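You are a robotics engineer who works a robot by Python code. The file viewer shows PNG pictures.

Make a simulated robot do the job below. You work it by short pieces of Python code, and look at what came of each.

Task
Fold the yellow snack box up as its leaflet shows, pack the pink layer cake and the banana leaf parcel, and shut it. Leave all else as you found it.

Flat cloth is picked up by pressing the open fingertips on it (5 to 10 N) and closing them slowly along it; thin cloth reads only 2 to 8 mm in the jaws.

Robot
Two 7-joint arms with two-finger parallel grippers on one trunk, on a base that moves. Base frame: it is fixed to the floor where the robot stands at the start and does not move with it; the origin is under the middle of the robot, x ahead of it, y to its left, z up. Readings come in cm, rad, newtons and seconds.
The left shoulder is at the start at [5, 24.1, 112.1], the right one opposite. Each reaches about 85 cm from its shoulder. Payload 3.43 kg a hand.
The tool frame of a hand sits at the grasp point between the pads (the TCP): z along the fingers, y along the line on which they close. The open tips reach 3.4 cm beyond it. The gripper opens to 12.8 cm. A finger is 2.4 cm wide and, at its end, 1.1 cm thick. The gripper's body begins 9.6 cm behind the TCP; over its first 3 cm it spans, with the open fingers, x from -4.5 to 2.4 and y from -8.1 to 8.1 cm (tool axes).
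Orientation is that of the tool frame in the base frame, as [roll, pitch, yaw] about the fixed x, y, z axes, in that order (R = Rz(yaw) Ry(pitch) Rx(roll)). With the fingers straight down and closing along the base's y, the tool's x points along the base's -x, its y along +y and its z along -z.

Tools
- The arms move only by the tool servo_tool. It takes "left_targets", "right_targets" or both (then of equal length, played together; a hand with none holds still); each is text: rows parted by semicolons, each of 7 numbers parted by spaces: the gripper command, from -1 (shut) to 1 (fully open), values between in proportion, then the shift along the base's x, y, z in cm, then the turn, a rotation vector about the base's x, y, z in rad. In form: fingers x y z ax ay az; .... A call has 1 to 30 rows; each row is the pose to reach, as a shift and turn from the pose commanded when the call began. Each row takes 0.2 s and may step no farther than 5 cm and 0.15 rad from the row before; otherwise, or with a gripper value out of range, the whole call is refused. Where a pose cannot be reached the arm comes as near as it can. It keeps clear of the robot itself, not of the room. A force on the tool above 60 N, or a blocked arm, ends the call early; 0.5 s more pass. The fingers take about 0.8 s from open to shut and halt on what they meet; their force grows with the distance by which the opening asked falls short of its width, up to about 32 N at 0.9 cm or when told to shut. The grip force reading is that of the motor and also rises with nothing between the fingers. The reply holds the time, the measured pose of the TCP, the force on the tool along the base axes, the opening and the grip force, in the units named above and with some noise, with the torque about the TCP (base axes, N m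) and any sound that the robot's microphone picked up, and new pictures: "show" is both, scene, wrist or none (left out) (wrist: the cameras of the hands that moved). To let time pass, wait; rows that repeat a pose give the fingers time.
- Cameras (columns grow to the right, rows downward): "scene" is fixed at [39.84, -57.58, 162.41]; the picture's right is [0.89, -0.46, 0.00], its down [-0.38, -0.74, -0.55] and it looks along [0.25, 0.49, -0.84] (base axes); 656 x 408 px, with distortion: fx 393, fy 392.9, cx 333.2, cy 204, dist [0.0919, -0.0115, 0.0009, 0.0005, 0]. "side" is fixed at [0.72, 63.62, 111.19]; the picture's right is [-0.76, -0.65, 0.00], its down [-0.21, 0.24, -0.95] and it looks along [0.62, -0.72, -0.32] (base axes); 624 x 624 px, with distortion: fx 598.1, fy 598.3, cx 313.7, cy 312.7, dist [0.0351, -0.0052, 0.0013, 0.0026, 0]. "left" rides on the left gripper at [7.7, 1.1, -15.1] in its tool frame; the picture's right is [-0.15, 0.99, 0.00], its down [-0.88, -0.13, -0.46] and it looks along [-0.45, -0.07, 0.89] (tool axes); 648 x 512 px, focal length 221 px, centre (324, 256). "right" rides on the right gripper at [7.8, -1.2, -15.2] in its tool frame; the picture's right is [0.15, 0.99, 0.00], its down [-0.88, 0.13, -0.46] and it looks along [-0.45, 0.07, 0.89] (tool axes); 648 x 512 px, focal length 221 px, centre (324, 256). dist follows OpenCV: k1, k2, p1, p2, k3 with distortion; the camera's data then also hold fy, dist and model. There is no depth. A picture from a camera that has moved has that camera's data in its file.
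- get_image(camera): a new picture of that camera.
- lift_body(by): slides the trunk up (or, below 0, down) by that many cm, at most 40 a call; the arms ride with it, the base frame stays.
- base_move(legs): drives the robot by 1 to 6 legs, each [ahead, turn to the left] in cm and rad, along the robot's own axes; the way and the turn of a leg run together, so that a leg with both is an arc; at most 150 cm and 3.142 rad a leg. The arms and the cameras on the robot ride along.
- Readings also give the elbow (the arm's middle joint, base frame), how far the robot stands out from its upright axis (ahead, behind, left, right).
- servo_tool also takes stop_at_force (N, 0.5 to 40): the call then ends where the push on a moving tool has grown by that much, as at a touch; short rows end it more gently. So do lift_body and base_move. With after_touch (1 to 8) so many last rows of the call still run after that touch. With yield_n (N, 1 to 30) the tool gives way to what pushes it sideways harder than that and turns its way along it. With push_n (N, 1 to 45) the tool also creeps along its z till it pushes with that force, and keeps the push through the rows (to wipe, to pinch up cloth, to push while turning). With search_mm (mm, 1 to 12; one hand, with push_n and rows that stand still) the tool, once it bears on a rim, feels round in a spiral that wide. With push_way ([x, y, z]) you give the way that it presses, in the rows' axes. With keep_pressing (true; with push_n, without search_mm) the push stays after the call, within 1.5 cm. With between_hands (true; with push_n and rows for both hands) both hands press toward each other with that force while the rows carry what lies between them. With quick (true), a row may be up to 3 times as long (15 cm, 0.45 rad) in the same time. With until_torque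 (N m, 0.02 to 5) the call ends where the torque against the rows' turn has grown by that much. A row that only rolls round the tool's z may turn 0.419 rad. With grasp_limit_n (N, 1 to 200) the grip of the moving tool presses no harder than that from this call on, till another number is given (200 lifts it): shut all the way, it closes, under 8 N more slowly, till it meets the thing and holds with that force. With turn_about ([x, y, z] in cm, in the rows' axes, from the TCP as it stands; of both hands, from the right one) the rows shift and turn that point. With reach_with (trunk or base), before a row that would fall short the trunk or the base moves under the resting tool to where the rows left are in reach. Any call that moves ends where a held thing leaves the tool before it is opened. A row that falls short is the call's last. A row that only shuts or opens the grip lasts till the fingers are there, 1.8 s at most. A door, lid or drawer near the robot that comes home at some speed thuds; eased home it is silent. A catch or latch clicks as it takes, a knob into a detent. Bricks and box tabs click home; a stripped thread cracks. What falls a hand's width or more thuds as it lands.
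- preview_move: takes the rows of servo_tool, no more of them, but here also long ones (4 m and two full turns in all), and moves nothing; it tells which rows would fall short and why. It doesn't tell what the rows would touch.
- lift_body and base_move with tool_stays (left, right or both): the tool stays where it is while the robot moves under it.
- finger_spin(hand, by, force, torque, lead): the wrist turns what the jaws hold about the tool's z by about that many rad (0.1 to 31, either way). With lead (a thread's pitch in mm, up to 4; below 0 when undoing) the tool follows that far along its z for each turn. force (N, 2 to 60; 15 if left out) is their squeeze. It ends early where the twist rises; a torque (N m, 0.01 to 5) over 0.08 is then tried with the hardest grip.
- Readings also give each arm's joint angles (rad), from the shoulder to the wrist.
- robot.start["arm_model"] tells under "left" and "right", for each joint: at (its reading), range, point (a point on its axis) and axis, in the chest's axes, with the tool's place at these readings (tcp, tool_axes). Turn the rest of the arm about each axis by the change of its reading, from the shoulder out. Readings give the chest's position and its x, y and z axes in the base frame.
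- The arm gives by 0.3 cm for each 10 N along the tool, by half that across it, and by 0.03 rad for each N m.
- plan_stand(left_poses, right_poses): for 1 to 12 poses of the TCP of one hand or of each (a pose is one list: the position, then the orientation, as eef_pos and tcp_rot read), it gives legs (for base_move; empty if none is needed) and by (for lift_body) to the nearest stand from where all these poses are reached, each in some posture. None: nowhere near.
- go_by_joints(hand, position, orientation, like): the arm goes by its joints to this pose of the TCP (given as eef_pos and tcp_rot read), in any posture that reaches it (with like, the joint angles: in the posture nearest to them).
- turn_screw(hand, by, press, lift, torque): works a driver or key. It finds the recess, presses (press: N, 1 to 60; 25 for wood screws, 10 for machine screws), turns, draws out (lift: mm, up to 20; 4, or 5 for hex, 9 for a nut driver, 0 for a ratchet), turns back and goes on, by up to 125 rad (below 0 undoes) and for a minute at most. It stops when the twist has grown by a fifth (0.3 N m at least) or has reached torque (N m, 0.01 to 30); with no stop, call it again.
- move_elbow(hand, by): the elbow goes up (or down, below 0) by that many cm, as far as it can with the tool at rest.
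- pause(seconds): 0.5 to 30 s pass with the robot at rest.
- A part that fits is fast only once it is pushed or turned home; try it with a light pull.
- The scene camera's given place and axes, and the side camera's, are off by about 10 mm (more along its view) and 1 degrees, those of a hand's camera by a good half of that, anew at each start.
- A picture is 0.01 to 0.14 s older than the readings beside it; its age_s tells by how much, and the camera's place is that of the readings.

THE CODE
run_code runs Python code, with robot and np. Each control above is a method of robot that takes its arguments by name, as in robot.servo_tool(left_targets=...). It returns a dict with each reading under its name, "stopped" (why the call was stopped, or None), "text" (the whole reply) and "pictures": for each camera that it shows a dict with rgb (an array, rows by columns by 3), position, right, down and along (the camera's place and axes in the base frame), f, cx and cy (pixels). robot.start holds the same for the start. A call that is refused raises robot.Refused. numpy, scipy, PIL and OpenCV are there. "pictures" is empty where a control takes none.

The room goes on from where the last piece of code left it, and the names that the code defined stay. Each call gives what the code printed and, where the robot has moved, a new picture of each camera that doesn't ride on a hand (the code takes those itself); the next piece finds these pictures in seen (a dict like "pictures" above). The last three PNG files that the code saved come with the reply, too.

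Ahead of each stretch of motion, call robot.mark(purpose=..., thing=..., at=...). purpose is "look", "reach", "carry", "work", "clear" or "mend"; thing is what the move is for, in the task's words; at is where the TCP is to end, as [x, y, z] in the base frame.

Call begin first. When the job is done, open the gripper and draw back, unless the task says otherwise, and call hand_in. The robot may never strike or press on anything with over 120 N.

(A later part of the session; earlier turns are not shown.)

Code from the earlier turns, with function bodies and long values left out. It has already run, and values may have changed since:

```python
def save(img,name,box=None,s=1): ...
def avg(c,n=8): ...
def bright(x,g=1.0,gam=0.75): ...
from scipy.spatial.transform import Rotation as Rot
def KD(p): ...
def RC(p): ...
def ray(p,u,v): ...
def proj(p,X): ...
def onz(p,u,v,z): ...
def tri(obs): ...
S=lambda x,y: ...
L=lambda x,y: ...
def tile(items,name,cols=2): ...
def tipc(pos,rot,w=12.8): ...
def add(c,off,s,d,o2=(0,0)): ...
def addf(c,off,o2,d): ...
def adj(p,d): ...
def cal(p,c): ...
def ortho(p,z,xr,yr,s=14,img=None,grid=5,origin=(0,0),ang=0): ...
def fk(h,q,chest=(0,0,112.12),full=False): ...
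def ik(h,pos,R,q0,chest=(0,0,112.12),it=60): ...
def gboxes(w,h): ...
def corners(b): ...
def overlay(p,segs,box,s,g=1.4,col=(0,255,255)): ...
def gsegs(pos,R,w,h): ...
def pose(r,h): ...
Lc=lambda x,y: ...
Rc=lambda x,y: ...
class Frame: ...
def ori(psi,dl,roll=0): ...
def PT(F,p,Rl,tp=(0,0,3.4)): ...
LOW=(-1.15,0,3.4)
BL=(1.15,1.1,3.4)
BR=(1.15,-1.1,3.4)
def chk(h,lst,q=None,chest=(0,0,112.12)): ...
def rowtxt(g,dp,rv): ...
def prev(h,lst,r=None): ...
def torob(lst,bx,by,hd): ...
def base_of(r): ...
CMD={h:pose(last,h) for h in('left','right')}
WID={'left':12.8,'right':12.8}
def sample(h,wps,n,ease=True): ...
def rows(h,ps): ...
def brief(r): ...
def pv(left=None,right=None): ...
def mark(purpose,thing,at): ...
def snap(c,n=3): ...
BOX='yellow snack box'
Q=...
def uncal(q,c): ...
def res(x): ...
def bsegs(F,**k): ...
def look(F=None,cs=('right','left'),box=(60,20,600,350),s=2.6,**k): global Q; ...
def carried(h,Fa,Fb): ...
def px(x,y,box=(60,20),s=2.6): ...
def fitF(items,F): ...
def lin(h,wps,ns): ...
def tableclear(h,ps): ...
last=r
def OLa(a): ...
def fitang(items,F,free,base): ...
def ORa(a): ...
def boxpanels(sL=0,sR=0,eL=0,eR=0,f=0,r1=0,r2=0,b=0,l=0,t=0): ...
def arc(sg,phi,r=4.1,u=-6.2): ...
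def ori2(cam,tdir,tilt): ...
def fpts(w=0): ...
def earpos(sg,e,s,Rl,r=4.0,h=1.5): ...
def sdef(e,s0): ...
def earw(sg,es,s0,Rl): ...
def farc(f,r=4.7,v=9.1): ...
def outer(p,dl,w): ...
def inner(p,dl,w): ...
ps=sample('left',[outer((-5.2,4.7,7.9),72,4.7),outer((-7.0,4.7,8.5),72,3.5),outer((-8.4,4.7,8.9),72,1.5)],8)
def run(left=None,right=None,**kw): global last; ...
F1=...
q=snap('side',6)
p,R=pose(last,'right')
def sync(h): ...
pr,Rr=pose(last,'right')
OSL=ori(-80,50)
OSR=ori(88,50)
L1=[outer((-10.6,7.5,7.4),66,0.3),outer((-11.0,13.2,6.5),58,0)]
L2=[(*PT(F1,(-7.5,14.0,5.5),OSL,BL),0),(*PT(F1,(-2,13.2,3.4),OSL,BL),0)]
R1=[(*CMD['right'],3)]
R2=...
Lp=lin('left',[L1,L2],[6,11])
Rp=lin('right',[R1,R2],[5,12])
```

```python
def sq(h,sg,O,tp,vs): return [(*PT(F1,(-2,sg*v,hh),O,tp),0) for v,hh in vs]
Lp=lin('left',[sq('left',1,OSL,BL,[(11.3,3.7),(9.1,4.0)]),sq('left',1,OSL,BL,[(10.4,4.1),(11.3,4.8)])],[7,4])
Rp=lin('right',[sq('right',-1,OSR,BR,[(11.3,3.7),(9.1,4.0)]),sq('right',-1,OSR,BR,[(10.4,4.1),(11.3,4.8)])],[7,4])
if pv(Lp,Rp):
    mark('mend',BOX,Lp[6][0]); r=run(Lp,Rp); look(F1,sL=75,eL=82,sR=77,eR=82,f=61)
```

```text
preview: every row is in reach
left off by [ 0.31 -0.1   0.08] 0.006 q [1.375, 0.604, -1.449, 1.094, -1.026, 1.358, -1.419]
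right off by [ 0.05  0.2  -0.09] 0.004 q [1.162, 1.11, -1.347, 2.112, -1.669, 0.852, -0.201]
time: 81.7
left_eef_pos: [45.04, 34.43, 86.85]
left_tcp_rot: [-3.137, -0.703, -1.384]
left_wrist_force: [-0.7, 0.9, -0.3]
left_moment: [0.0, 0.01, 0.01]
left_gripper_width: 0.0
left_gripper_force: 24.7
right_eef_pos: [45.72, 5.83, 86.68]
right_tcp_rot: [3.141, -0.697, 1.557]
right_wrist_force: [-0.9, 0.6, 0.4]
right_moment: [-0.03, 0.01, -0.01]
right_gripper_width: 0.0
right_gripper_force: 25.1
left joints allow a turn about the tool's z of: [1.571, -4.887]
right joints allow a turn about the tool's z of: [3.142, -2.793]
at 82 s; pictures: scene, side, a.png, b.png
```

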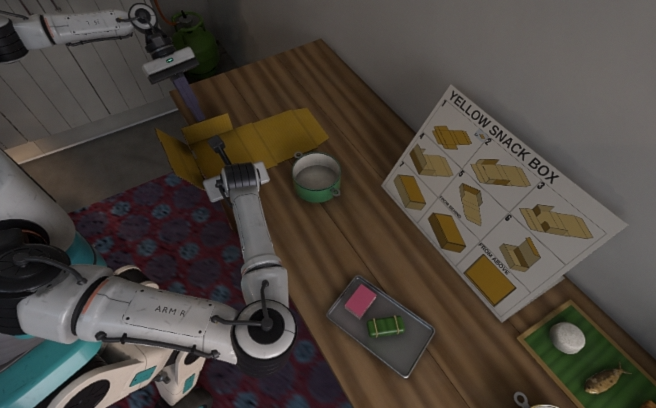

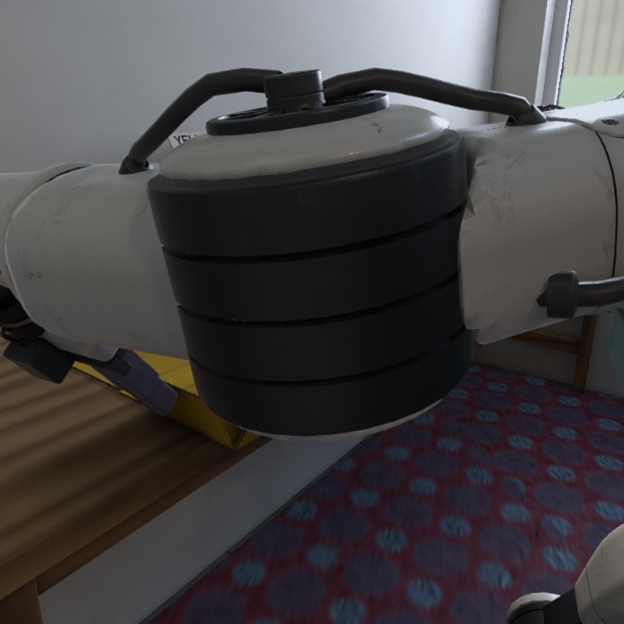

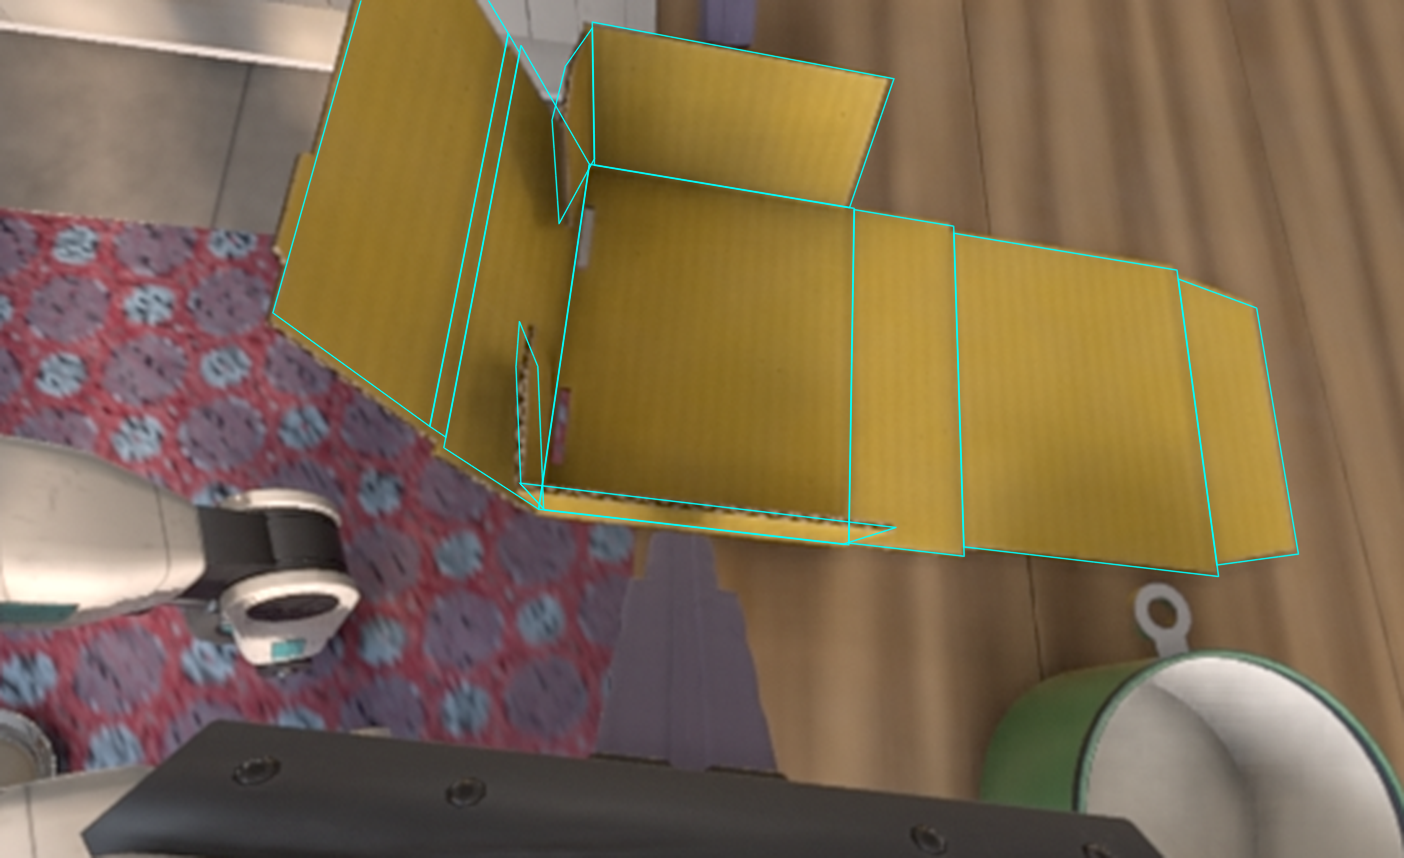

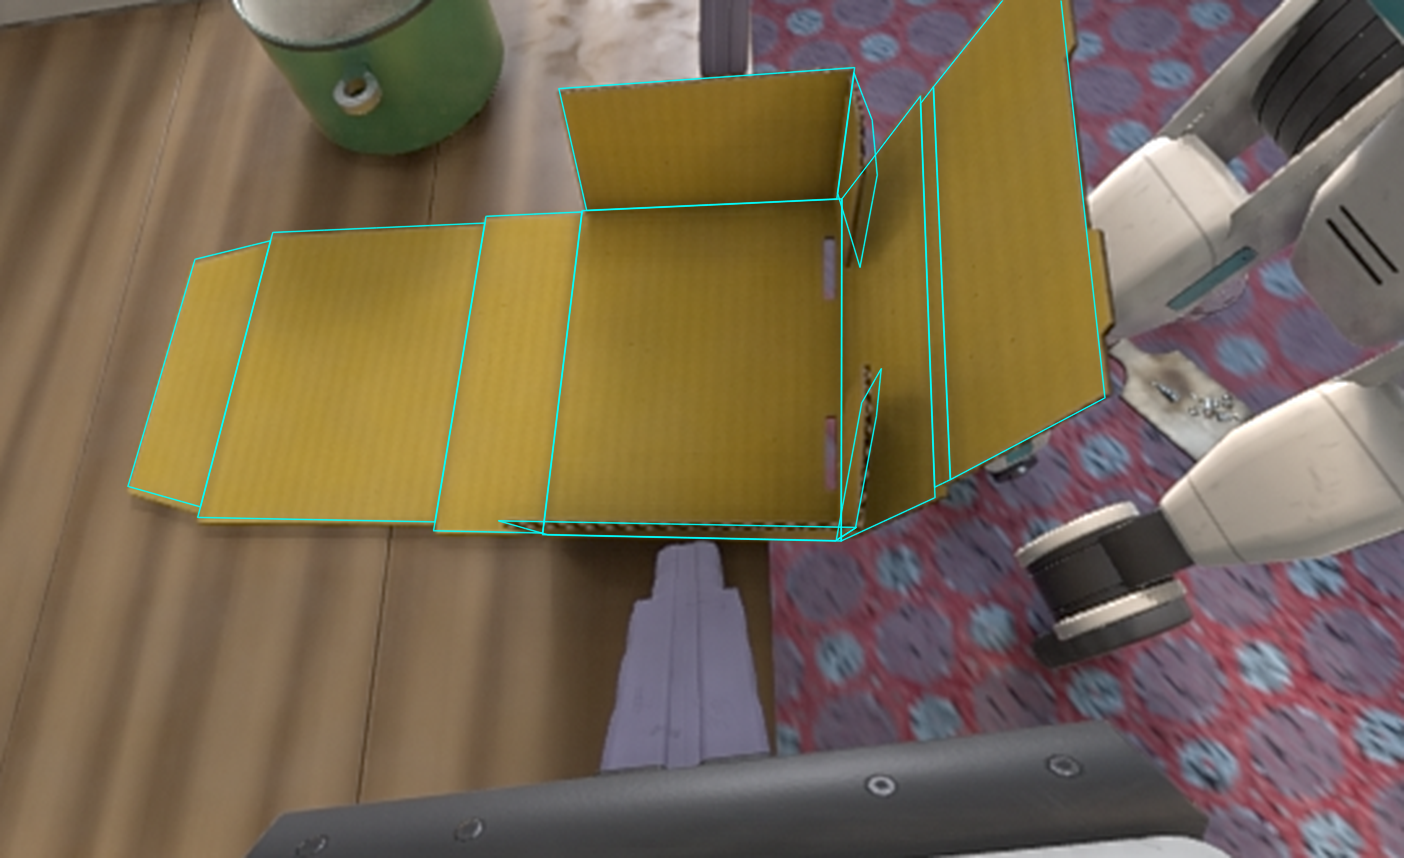

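```python
def ppts(F,names=None,**k):
    out=[]
    for n,Pp in boxpanels(**k).items():
        if names and n not in names: continue
        a=np.linspace(Pp[0],Pp[1],20); b=np.linspace(Pp[-1],Pp[2],20); out.append(F.w(np.concatenate([np.linspace(a[i],b[i],12) for i in range(20)])))
    return np.concatenate(out)
def gdist(h,p,R,w,pts,sel=slice(None)):
    Lq=(pts-p)@R; out=[]
    for b in gboxes(w,h)[sel]:
        b=np.array(b); d=np.maximum(b[:,0]-Lq,Lq-b[:,1]); out.append((np.linalg.norm(np.maximum(d,0),axis=1)+np.minimum(d.max(1),0)).min())
    return np.round(out,1)
def gpts(h,p,R,w): return np.concatenate([np.linspace(a,b,10) for a,b in gsegs(p,R,w,h)])
sweep=np.concatenate([ppts(F1,['inner'],f=92,r1=a*.55,r2=a*.45) for a in range(0,181,6)])
OHR=ori(104,54); hp=PT(F1,(3.9,-1.8,0.15),OHR,LOW)
print('holder vs swing',gdist('right',*hp,2.4,sweep),'vs wall',gdist('right',*hp,2.4,ppts(F1,['sR'],sR=90)))
print('hands',[gdist('right',*hp,2.4,gpts('left',*k)).min() for k in[outer((-2.95,4.6,6.2),72,5),inner((-6,4.6,2.3),72,1)]])
sync('left');sync('right')
Lp=sample('left',[outer((-7,14,6.5),56,0),outer((-13.0,13.0,7.8),66,0),outer((-13.4,8,7.9),72,0),outer((-13.0,4.8,8.0),72,0)],13)
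Rp=sample('right',[(*PT(F1,(-1,-11.6,6.4),ori(92,51),LOW),0),(*PT(F1,(2,-5.5,6),ori(100,53),LOW),2.4),(*PT(F1,(3.8,-2,2.6),OHR,LOW),2.4),(*PT(F1,(3.9,-1.8,0.55),OHR,LOW),2.4)],13)
allp=ppts(F1,['sL','sR','eL','eR','front','inner'],sL=74,eL=85,sR=76,eR=85,f=60)
print(min(gdist('left',*k,allp).min() for k in Lp),min(gdist('right',*k,allp).min() for k in Rp))
if pv(Lp,Rp) and gdist('right',*hp,2.4,sweep).min()>.7:
    mark('reach',BOX,Rp[-1][0]); r=run(Lp,Rp)
    if not r['stopped']:
        p,R=CMD['right']; mark('work',BOX,p-[0,0,.5]); r=run(right=[(p-[0,0,.2],R,2.4),(p-[0,0,.4],R,2.4),(p-[0,0,.4],R,2.4)],push_n=16,push_way=[0,0,-1],keep_pressing=True)
    look(F1,sL=74,eL=85,sR=76,eR=85,f=60)
```

```text
holder vs swing [ 2.7  2.2  6.1  6.2  2.2  5.4  9.6 11.1] vs wall [ 4.2  2.4  5.1  3.2  4.3  7.4 13.1 12.7]
hands [np.float64(7.1), np.float64(6.9)]
0.7 0.8
preview: every row is in reach
left off by [-0.2  -0.   -0.09] 0.003 q [1.604, 0.728, -1.546, 1.925, -1.307, 1.381, -0.791]
right off by [-0.08 -0.04  0.21] 0.007 q [1.241, 0.62, -1.363, 1.522, -1.485, 1.035, -0.628]
time: 85.3
left_eef_pos: [32.05, 24.56, 91.6]
left_tcp_rot: [-3.141, -0.314, -1.551]
left_wrist_force: [-0.5, 0.1, -0.3]
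left_moment: [0.05, 0.01, -0.04]
left_gripper_width: 0.0
left_gripper_force: 25.3
right_eef_pos: [50.55, 17.24, 84.29]
right_tcp_rot: [3.138, -0.63, 1.828]
right_wrist_force: [-0.8, -1.1, -0.7]
right_moment: [-0.05, 0.0, 0.03]
right_gripper_width: 2.41
right_gripper_force: 0.1
left joints allow a turn about the tool's z of: [2.269, -4.363]
right joints allow a turn about the tool's z of: [3.665, -2.269]
right off by [-0.01 -0.07 -0.02] 0.017 q [1.223, 0.62, -1.36, 1.511, -1.484, 1.018, -0.651]
time: 86.2
left_eef_pos: [32.02, 24.41, 91.51]
left_tcp_rot: [-3.14, -0.314, -1.551]
left_wrist_force: [0.4, -0.7, 1.2]
left_moment: [-0.02, 0.02, -0.01]
left_gripper_width: 0.0
left_gripper_force: 24.3
right_eef_pos: [50.62, 17.21, 83.66]
right_tcp_rot: [3.133, -0.643, 1.834]
right_wrist_force: [-2.0, -2.7, 16.9]
right_still pressing with: 16
right_moment: [0.05, 0.16, 0.03]
right_gripper_width: 2.41
right_gripper_force: 0.0
right joints allow a turn about the tool's z of: [3.665, -2.269]
at 86 s; pictures: scene, side, a.png, b.png
```

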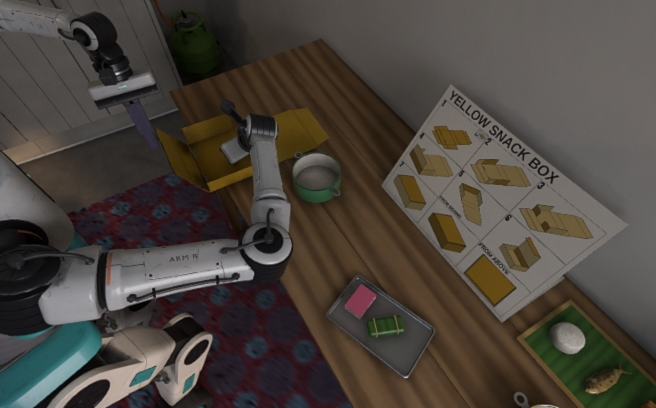

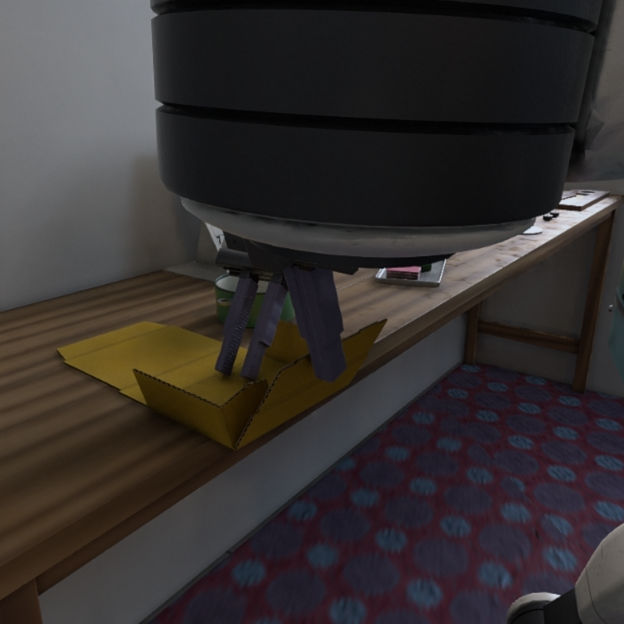

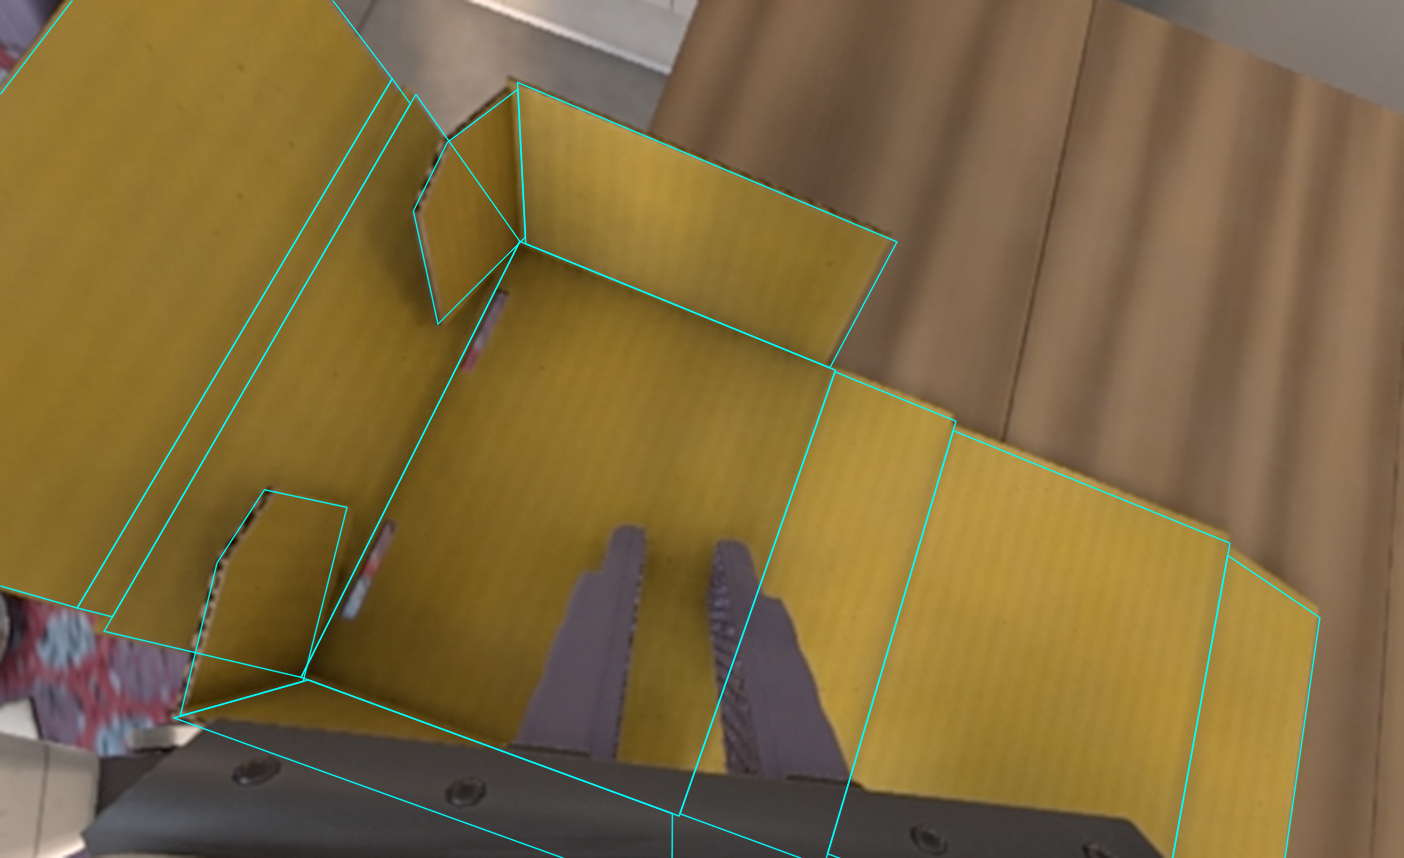

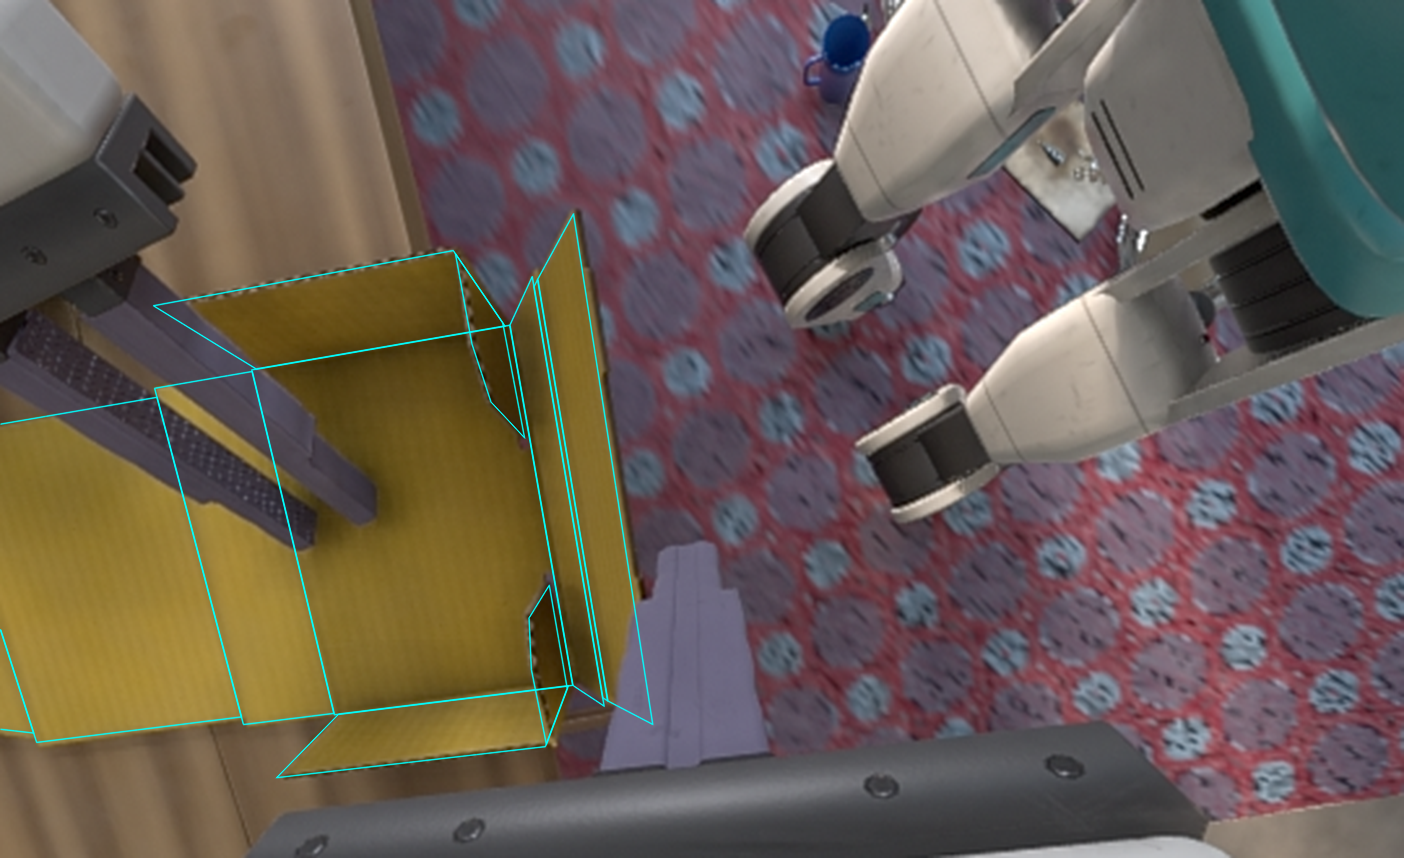

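```python
sync('left'); F1=Frame(F1.o[0]-.08,F1.o[1]+.08,F1.th)
ps=sample('left',[outer((-10,4.6,9.1),72,0),outer((-7.0,4.6,9.6),72,1.5),outer((-5.2,4.6,9.35),72,3.2),outer((-4.1,4.6,8.5),72,4.3)],12)
mark('work',BOX,ps[-1][0]); r=run(left=ps,stop_at_force=9); look(F1,sL=74,eL=87,sR=76,eR=87,f=83,r1=31,r2=25)
```

```text
left off by [0.13 0.14 0.32] 0.005 q [1.621, 0.545, -1.552, 1.613, -1.279, 1.426, -0.916]
time: 89.8
left_eef_pos: [39.05, 24.7, 92.51]
left_tcp_rot: [-3.142, -0.309, -1.552]
left_wrist_force: [-0.7, 1.9, 5.4]
left_moment: [0.06, -0.12, 0.0]
left_gripper_width: 4.28
left_gripper_force: 0.2
right_eef_pos: [50.63, 17.23, 83.66]
right_tcp_rot: [3.133, -0.643, 1.833]
right_wrist_force: [-1.7, -2.4, 16.0]
right_still pressing with: 16
right_moment: [0.09, 0.17, 0.05]
right_gripper_width: 2.41
right_gripper_force: 0.4
left joints allow a turn about the tool's z of: [2.094, -4.363]
at 90 s; pictures: scene, side, a.png, b.png
```

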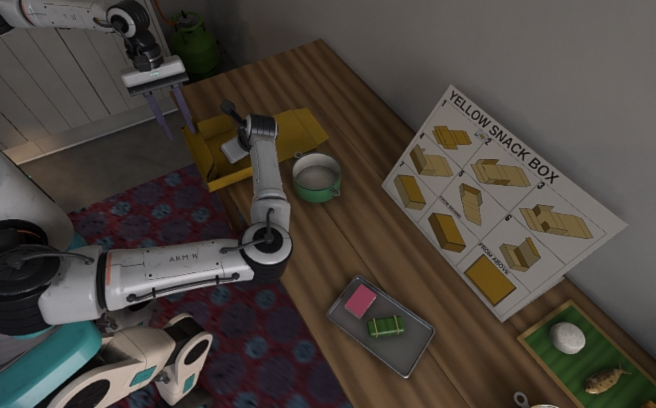

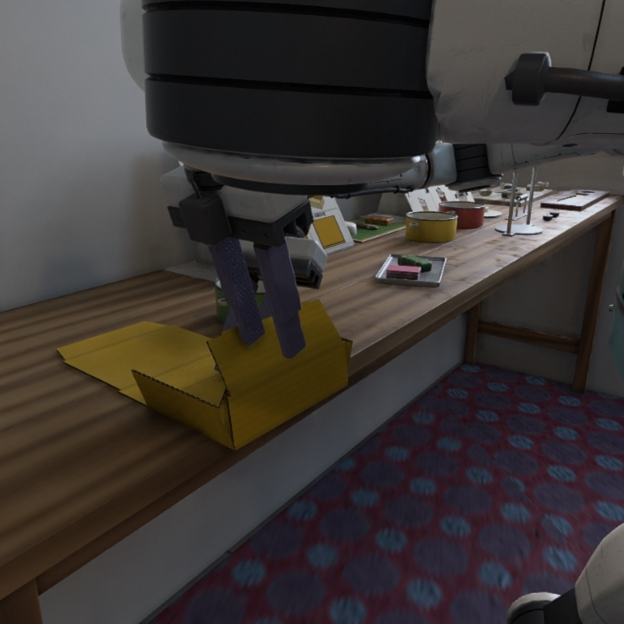

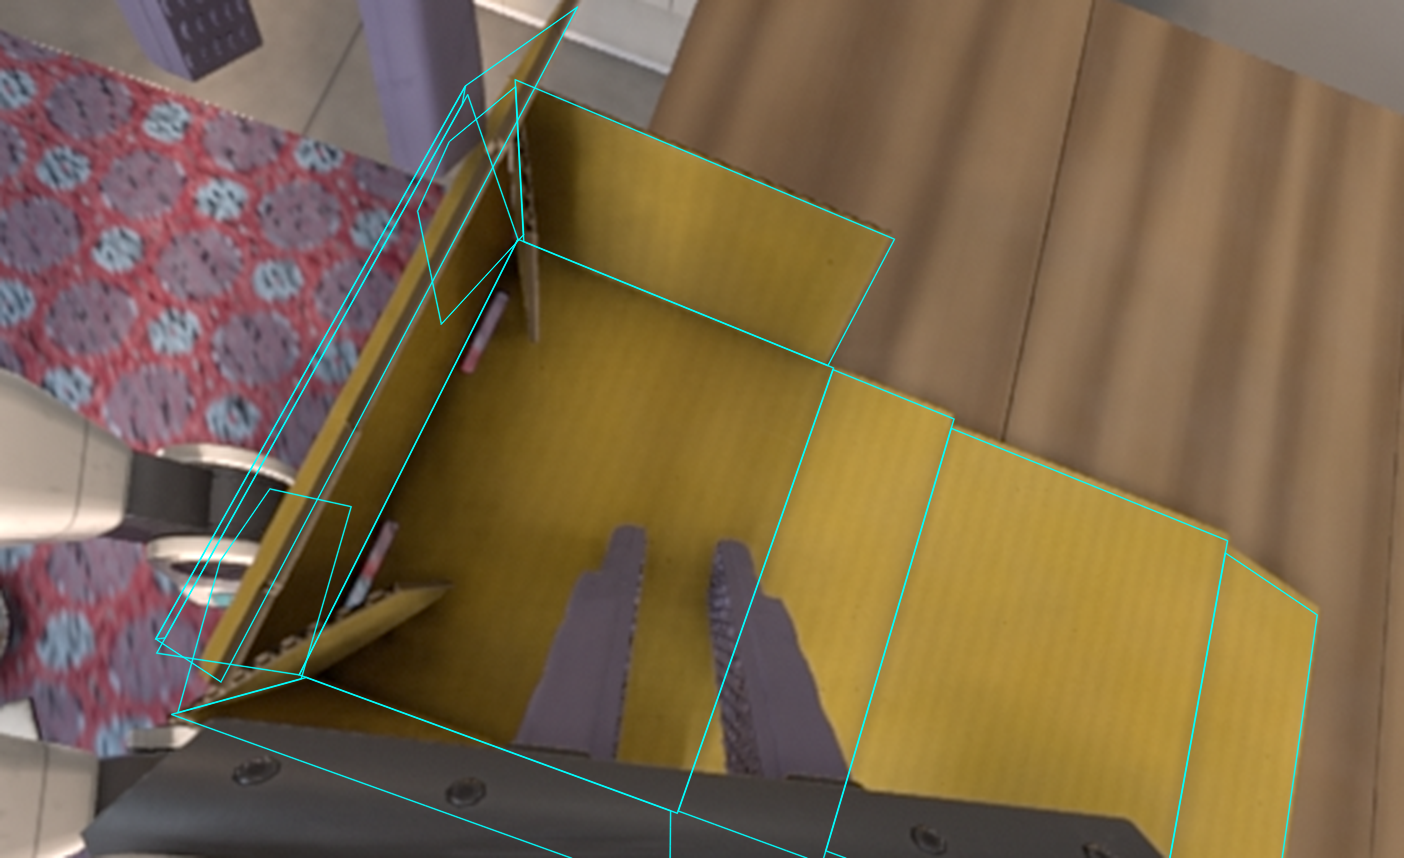

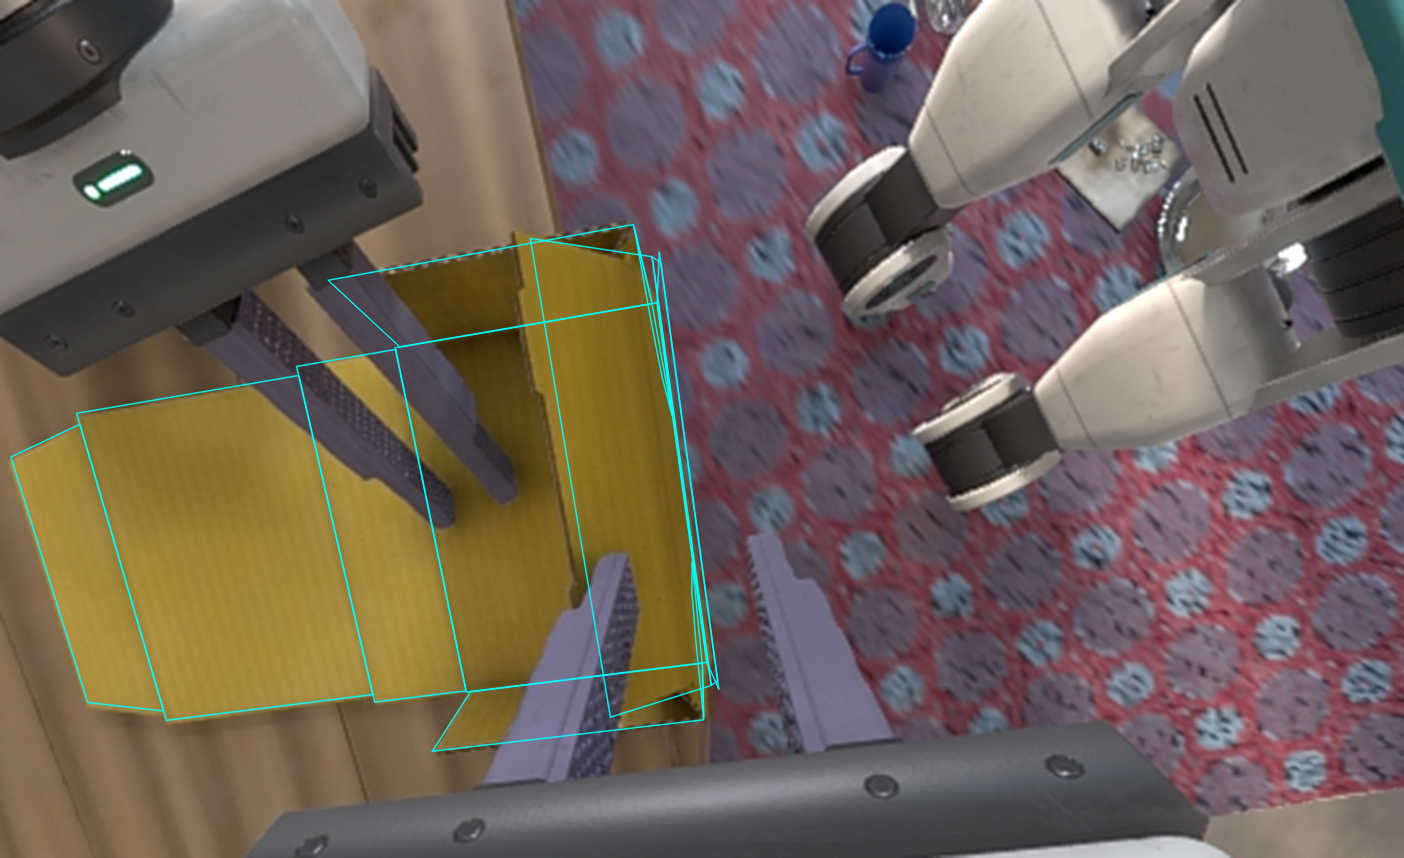

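```python
q=snap('side',6); Q['side']=q
save(overlay(q,bsegs(F1,sL=74,eL=125,sR=76,eR=130,f=93,r1=22,r2=18),(170,280,370,460),7,1.8),'a.png')
fitang([('right',(537,342),'eL',1),('right',(452,583),'eR',1)],F1,['eL','eR'],dict(sL=74,sR=76,eL=120,eR=120))
p,R=pose(last,'left'); print(F1.l(p+R@[-1.15,-(4.28/2+1.1),3.4]))
```

```text
{'eL': np.float64(118.8), 'eR': np.float64(126.7)} res [-0.   1.4  0.  -0. ]
[-3.978  4.763  8.82 ]
at 90 s; pictures: a.png
```

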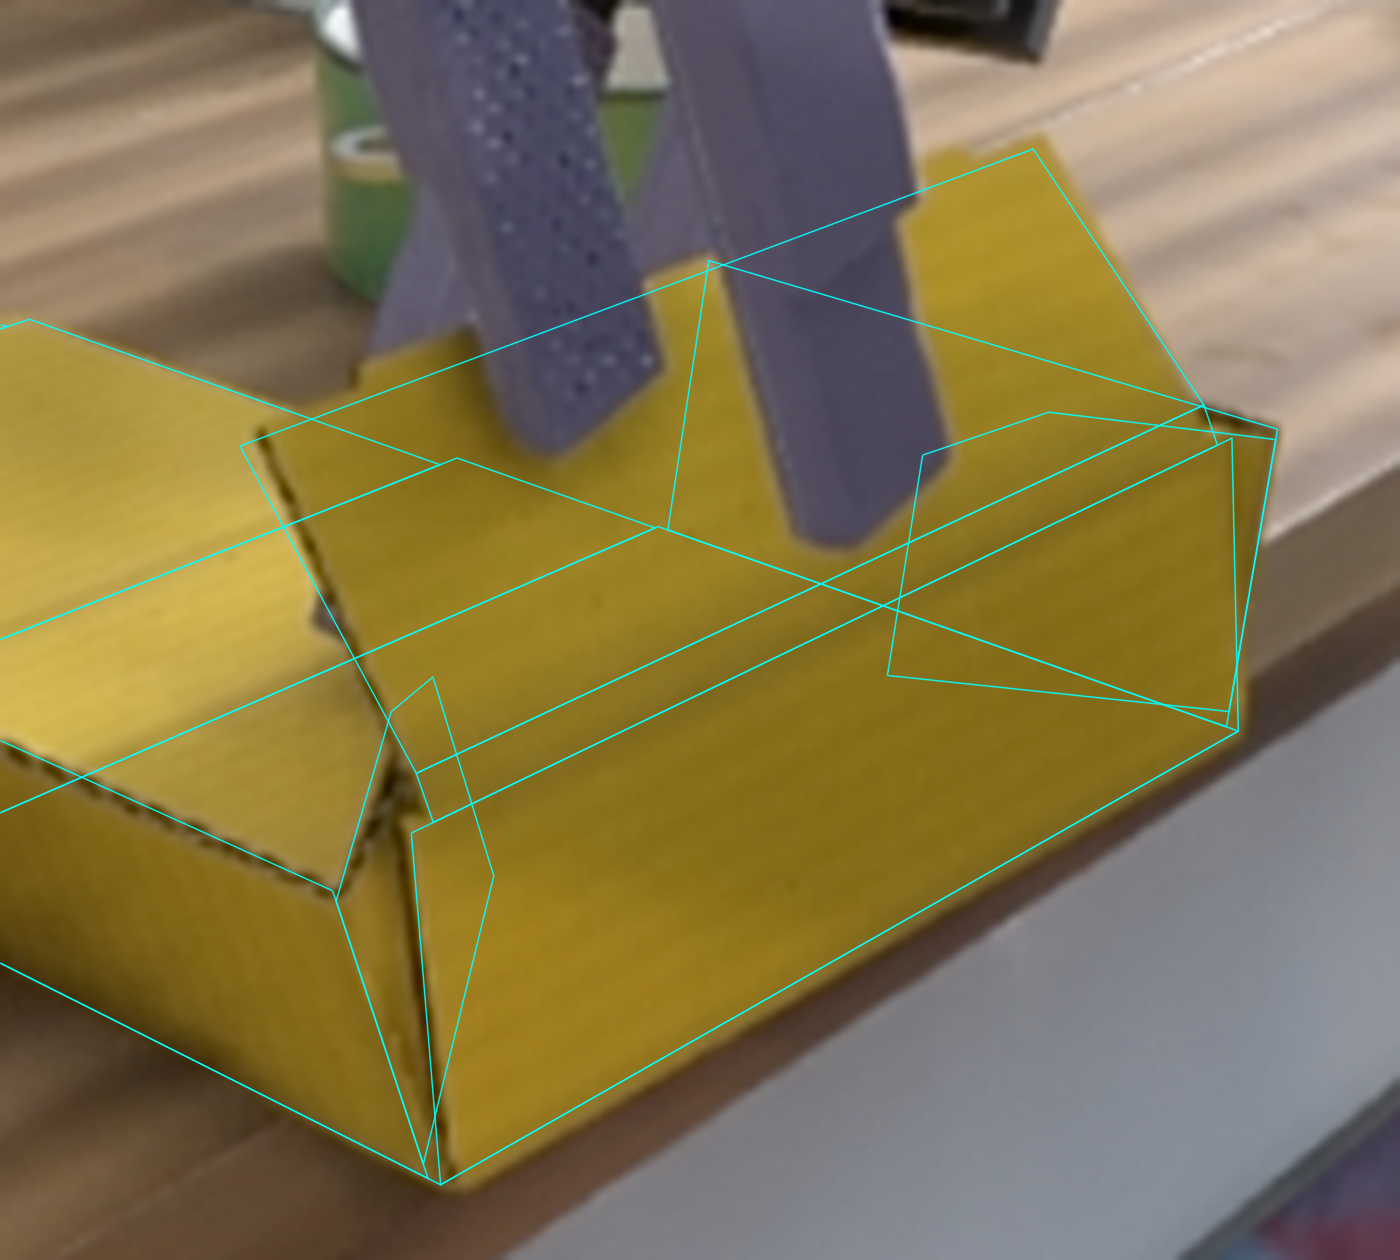

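```python
ps=sample('left',[outer((-4.6,4.6,7.6),72,4.3),outer((-4.45,4.6,6.6),72,4.3),outer((-4.2,4.6,5.8),72,4.3)],8)
mark('work',BOX,ps[-1][0]); r=run(left=ps,stop_at_force=12); K=dict(sL=80,eL=90,sR=80,eR=90,f=78,r1=53,r2=43); look(F1,**K)
def sidez(F,K,box=(170,280,370,460),s=6,nm='c.png'): save(overlay(snap('side',5),bsegs(F,**K) if F else [],box,s,1.8),nm)
sidez(F1,K)
```

```text
left off by [0.08 0.17 0.64] 0.017 q [1.581, 0.557, -1.567, 1.63, -1.321, 1.375, -0.925]
time: 91.9
left_eef_pos: [38.9, 24.73, 90.13]
left_tcp_rot: [-3.124, -0.313, -1.557]
left_wrist_force: [1.7, -0.5, 9.2]
left_moment: [0.0, -0.38, 0.0]
left_gripper_width: 4.33
left_gripper_force: 1.1
right_eef_pos: [50.63, 17.23, 83.66]
right_tcp_rot: [3.133, -0.643, 1.833]
right_wrist_force: [-0.2, -1.6, 15.8]
right_still pressing with: 16
right_moment: [0.03, 0.13, 0.06]
right_gripper_width: 2.41
right_gripper_force: 0.1
left joints allow a turn about the tool's z of: [2.094, -4.363]
at 92 s; pictures: scene, side, a.png, b.png, c.png
```

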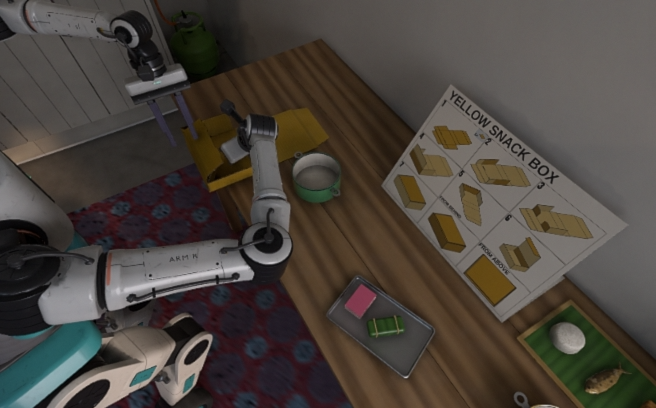

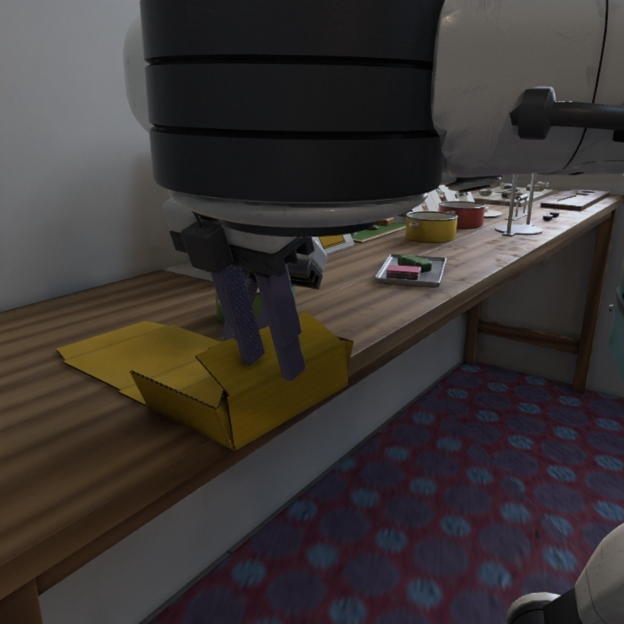

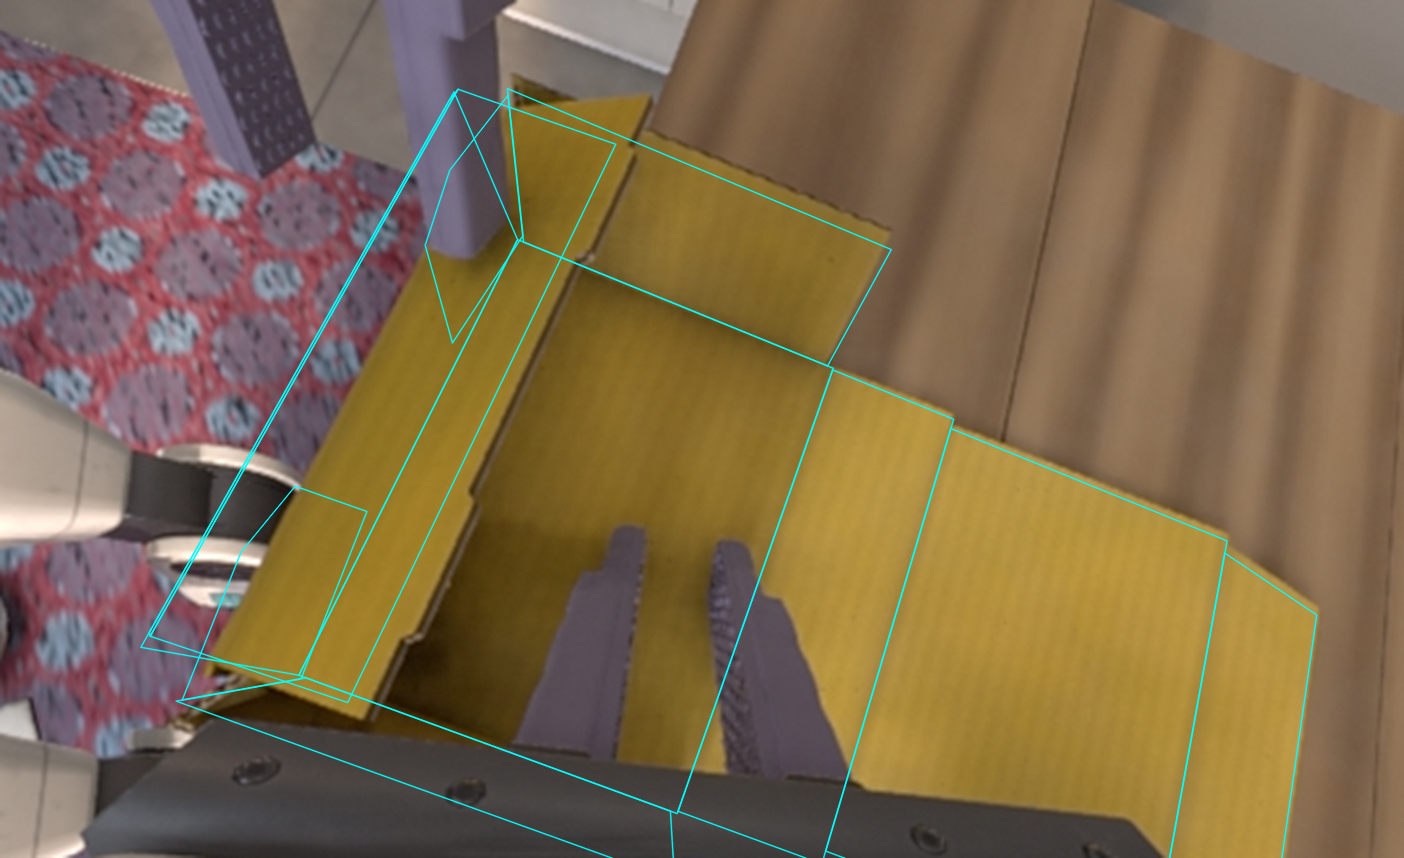

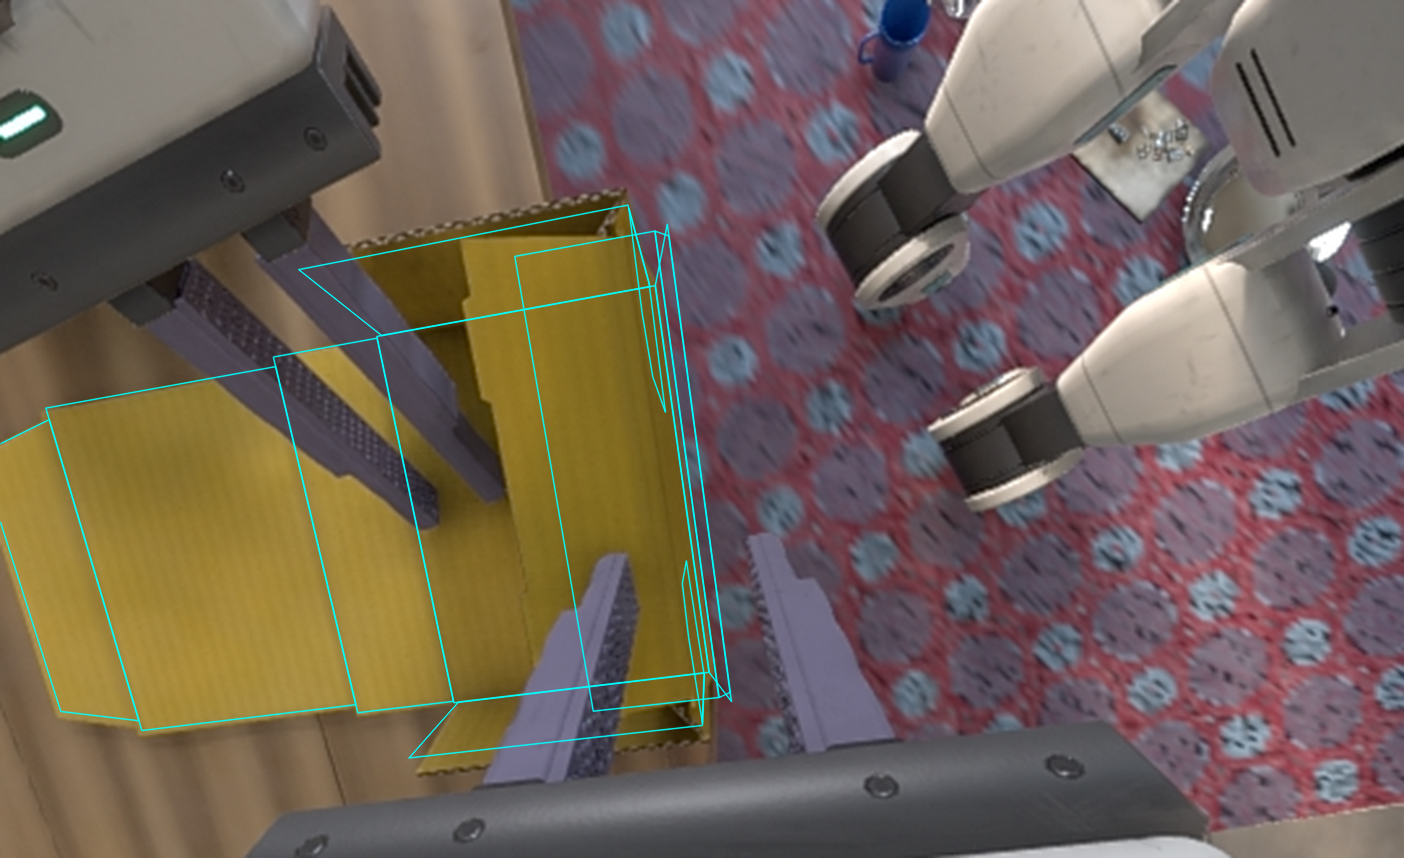

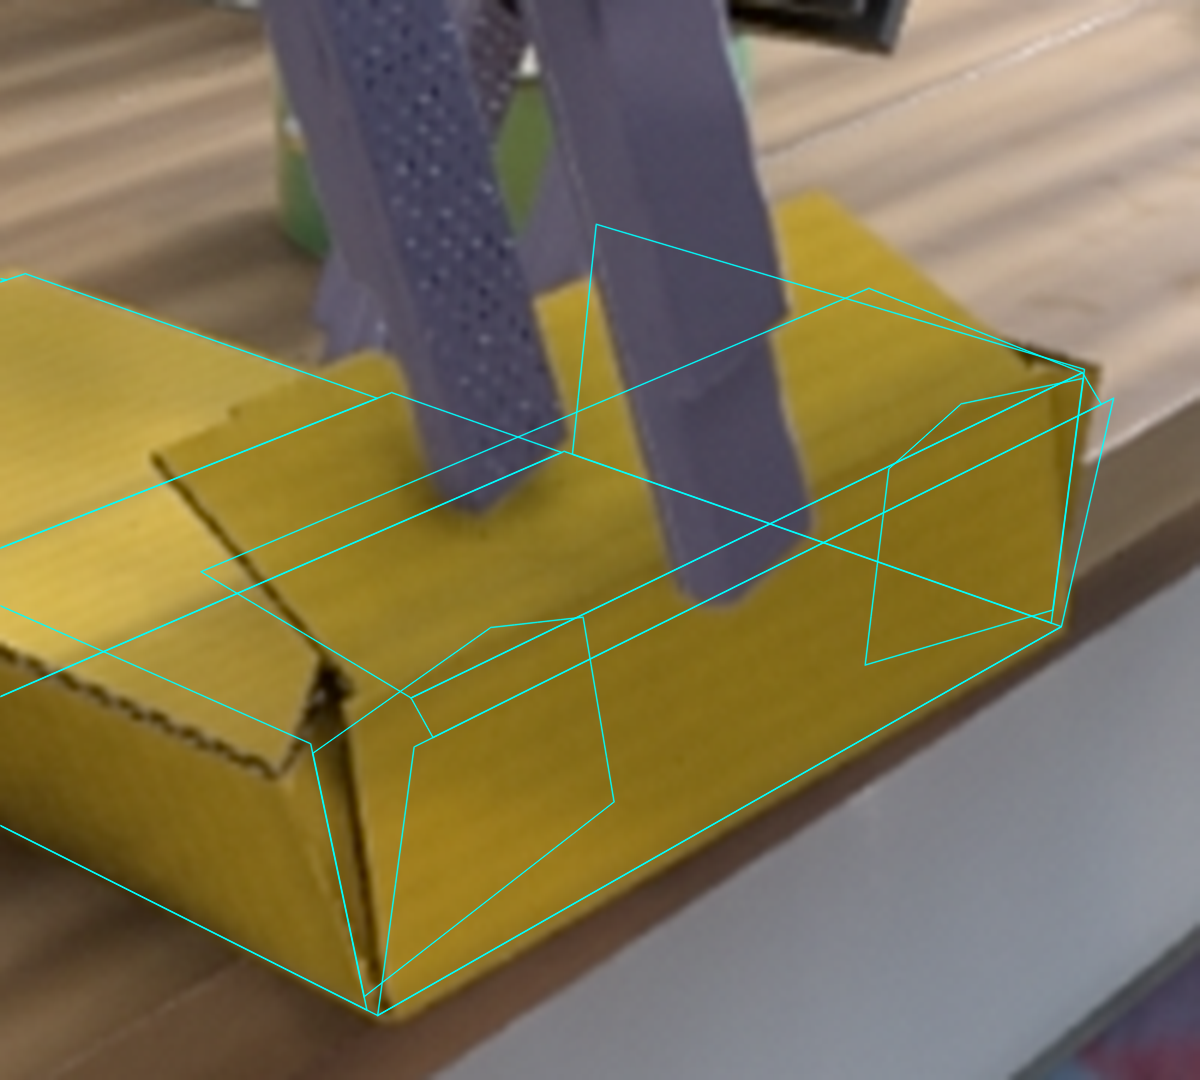

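```python
ps=sample('left',[outer((-5.9,4.6,5.65),72,4.3),outer((-7.5,4.6,5.0),72,4.3)],8)
mark('work',BOX,ps[-1][0]); r=run(left=ps,stop_at_force=10); K=dict(sL=76,eL=86,sR=77,eR=86,f=62,r1=58,r2=47); look(F1,**K); sidez(F1,K)
```

```text
left off by [0.26 0.16 0.92] 0.019 q [1.569, 0.642, -1.571, 1.78, -1.347, 1.347, -0.866]
time: 93.8
left_eef_pos: [35.78, 24.66, 89.61]
left_tcp_rot: [-3.122, -0.311, -1.559]
left_wrist_force: [-0.2, -1.9, 13.6]
left_moment: [0.0, -0.41, 0.03]
left_gripper_width: 4.3
left_gripper_force: 0.1
right_eef_pos: [50.62, 17.24, 83.66]
right_tcp_rot: [3.131, -0.643, 1.834]
right_wrist_force: [-1.3, -1.6, 15.3]
right_still pressing with: 16
right_moment: [0.05, 0.15, 0.07]
right_gripper_width: 2.41
right_gripper_force: 0.0
left joints allow a turn about the tool's z of: [2.094, -4.363]
at 94 s; pictures: scene, side, a.png, b.png, c.png
```

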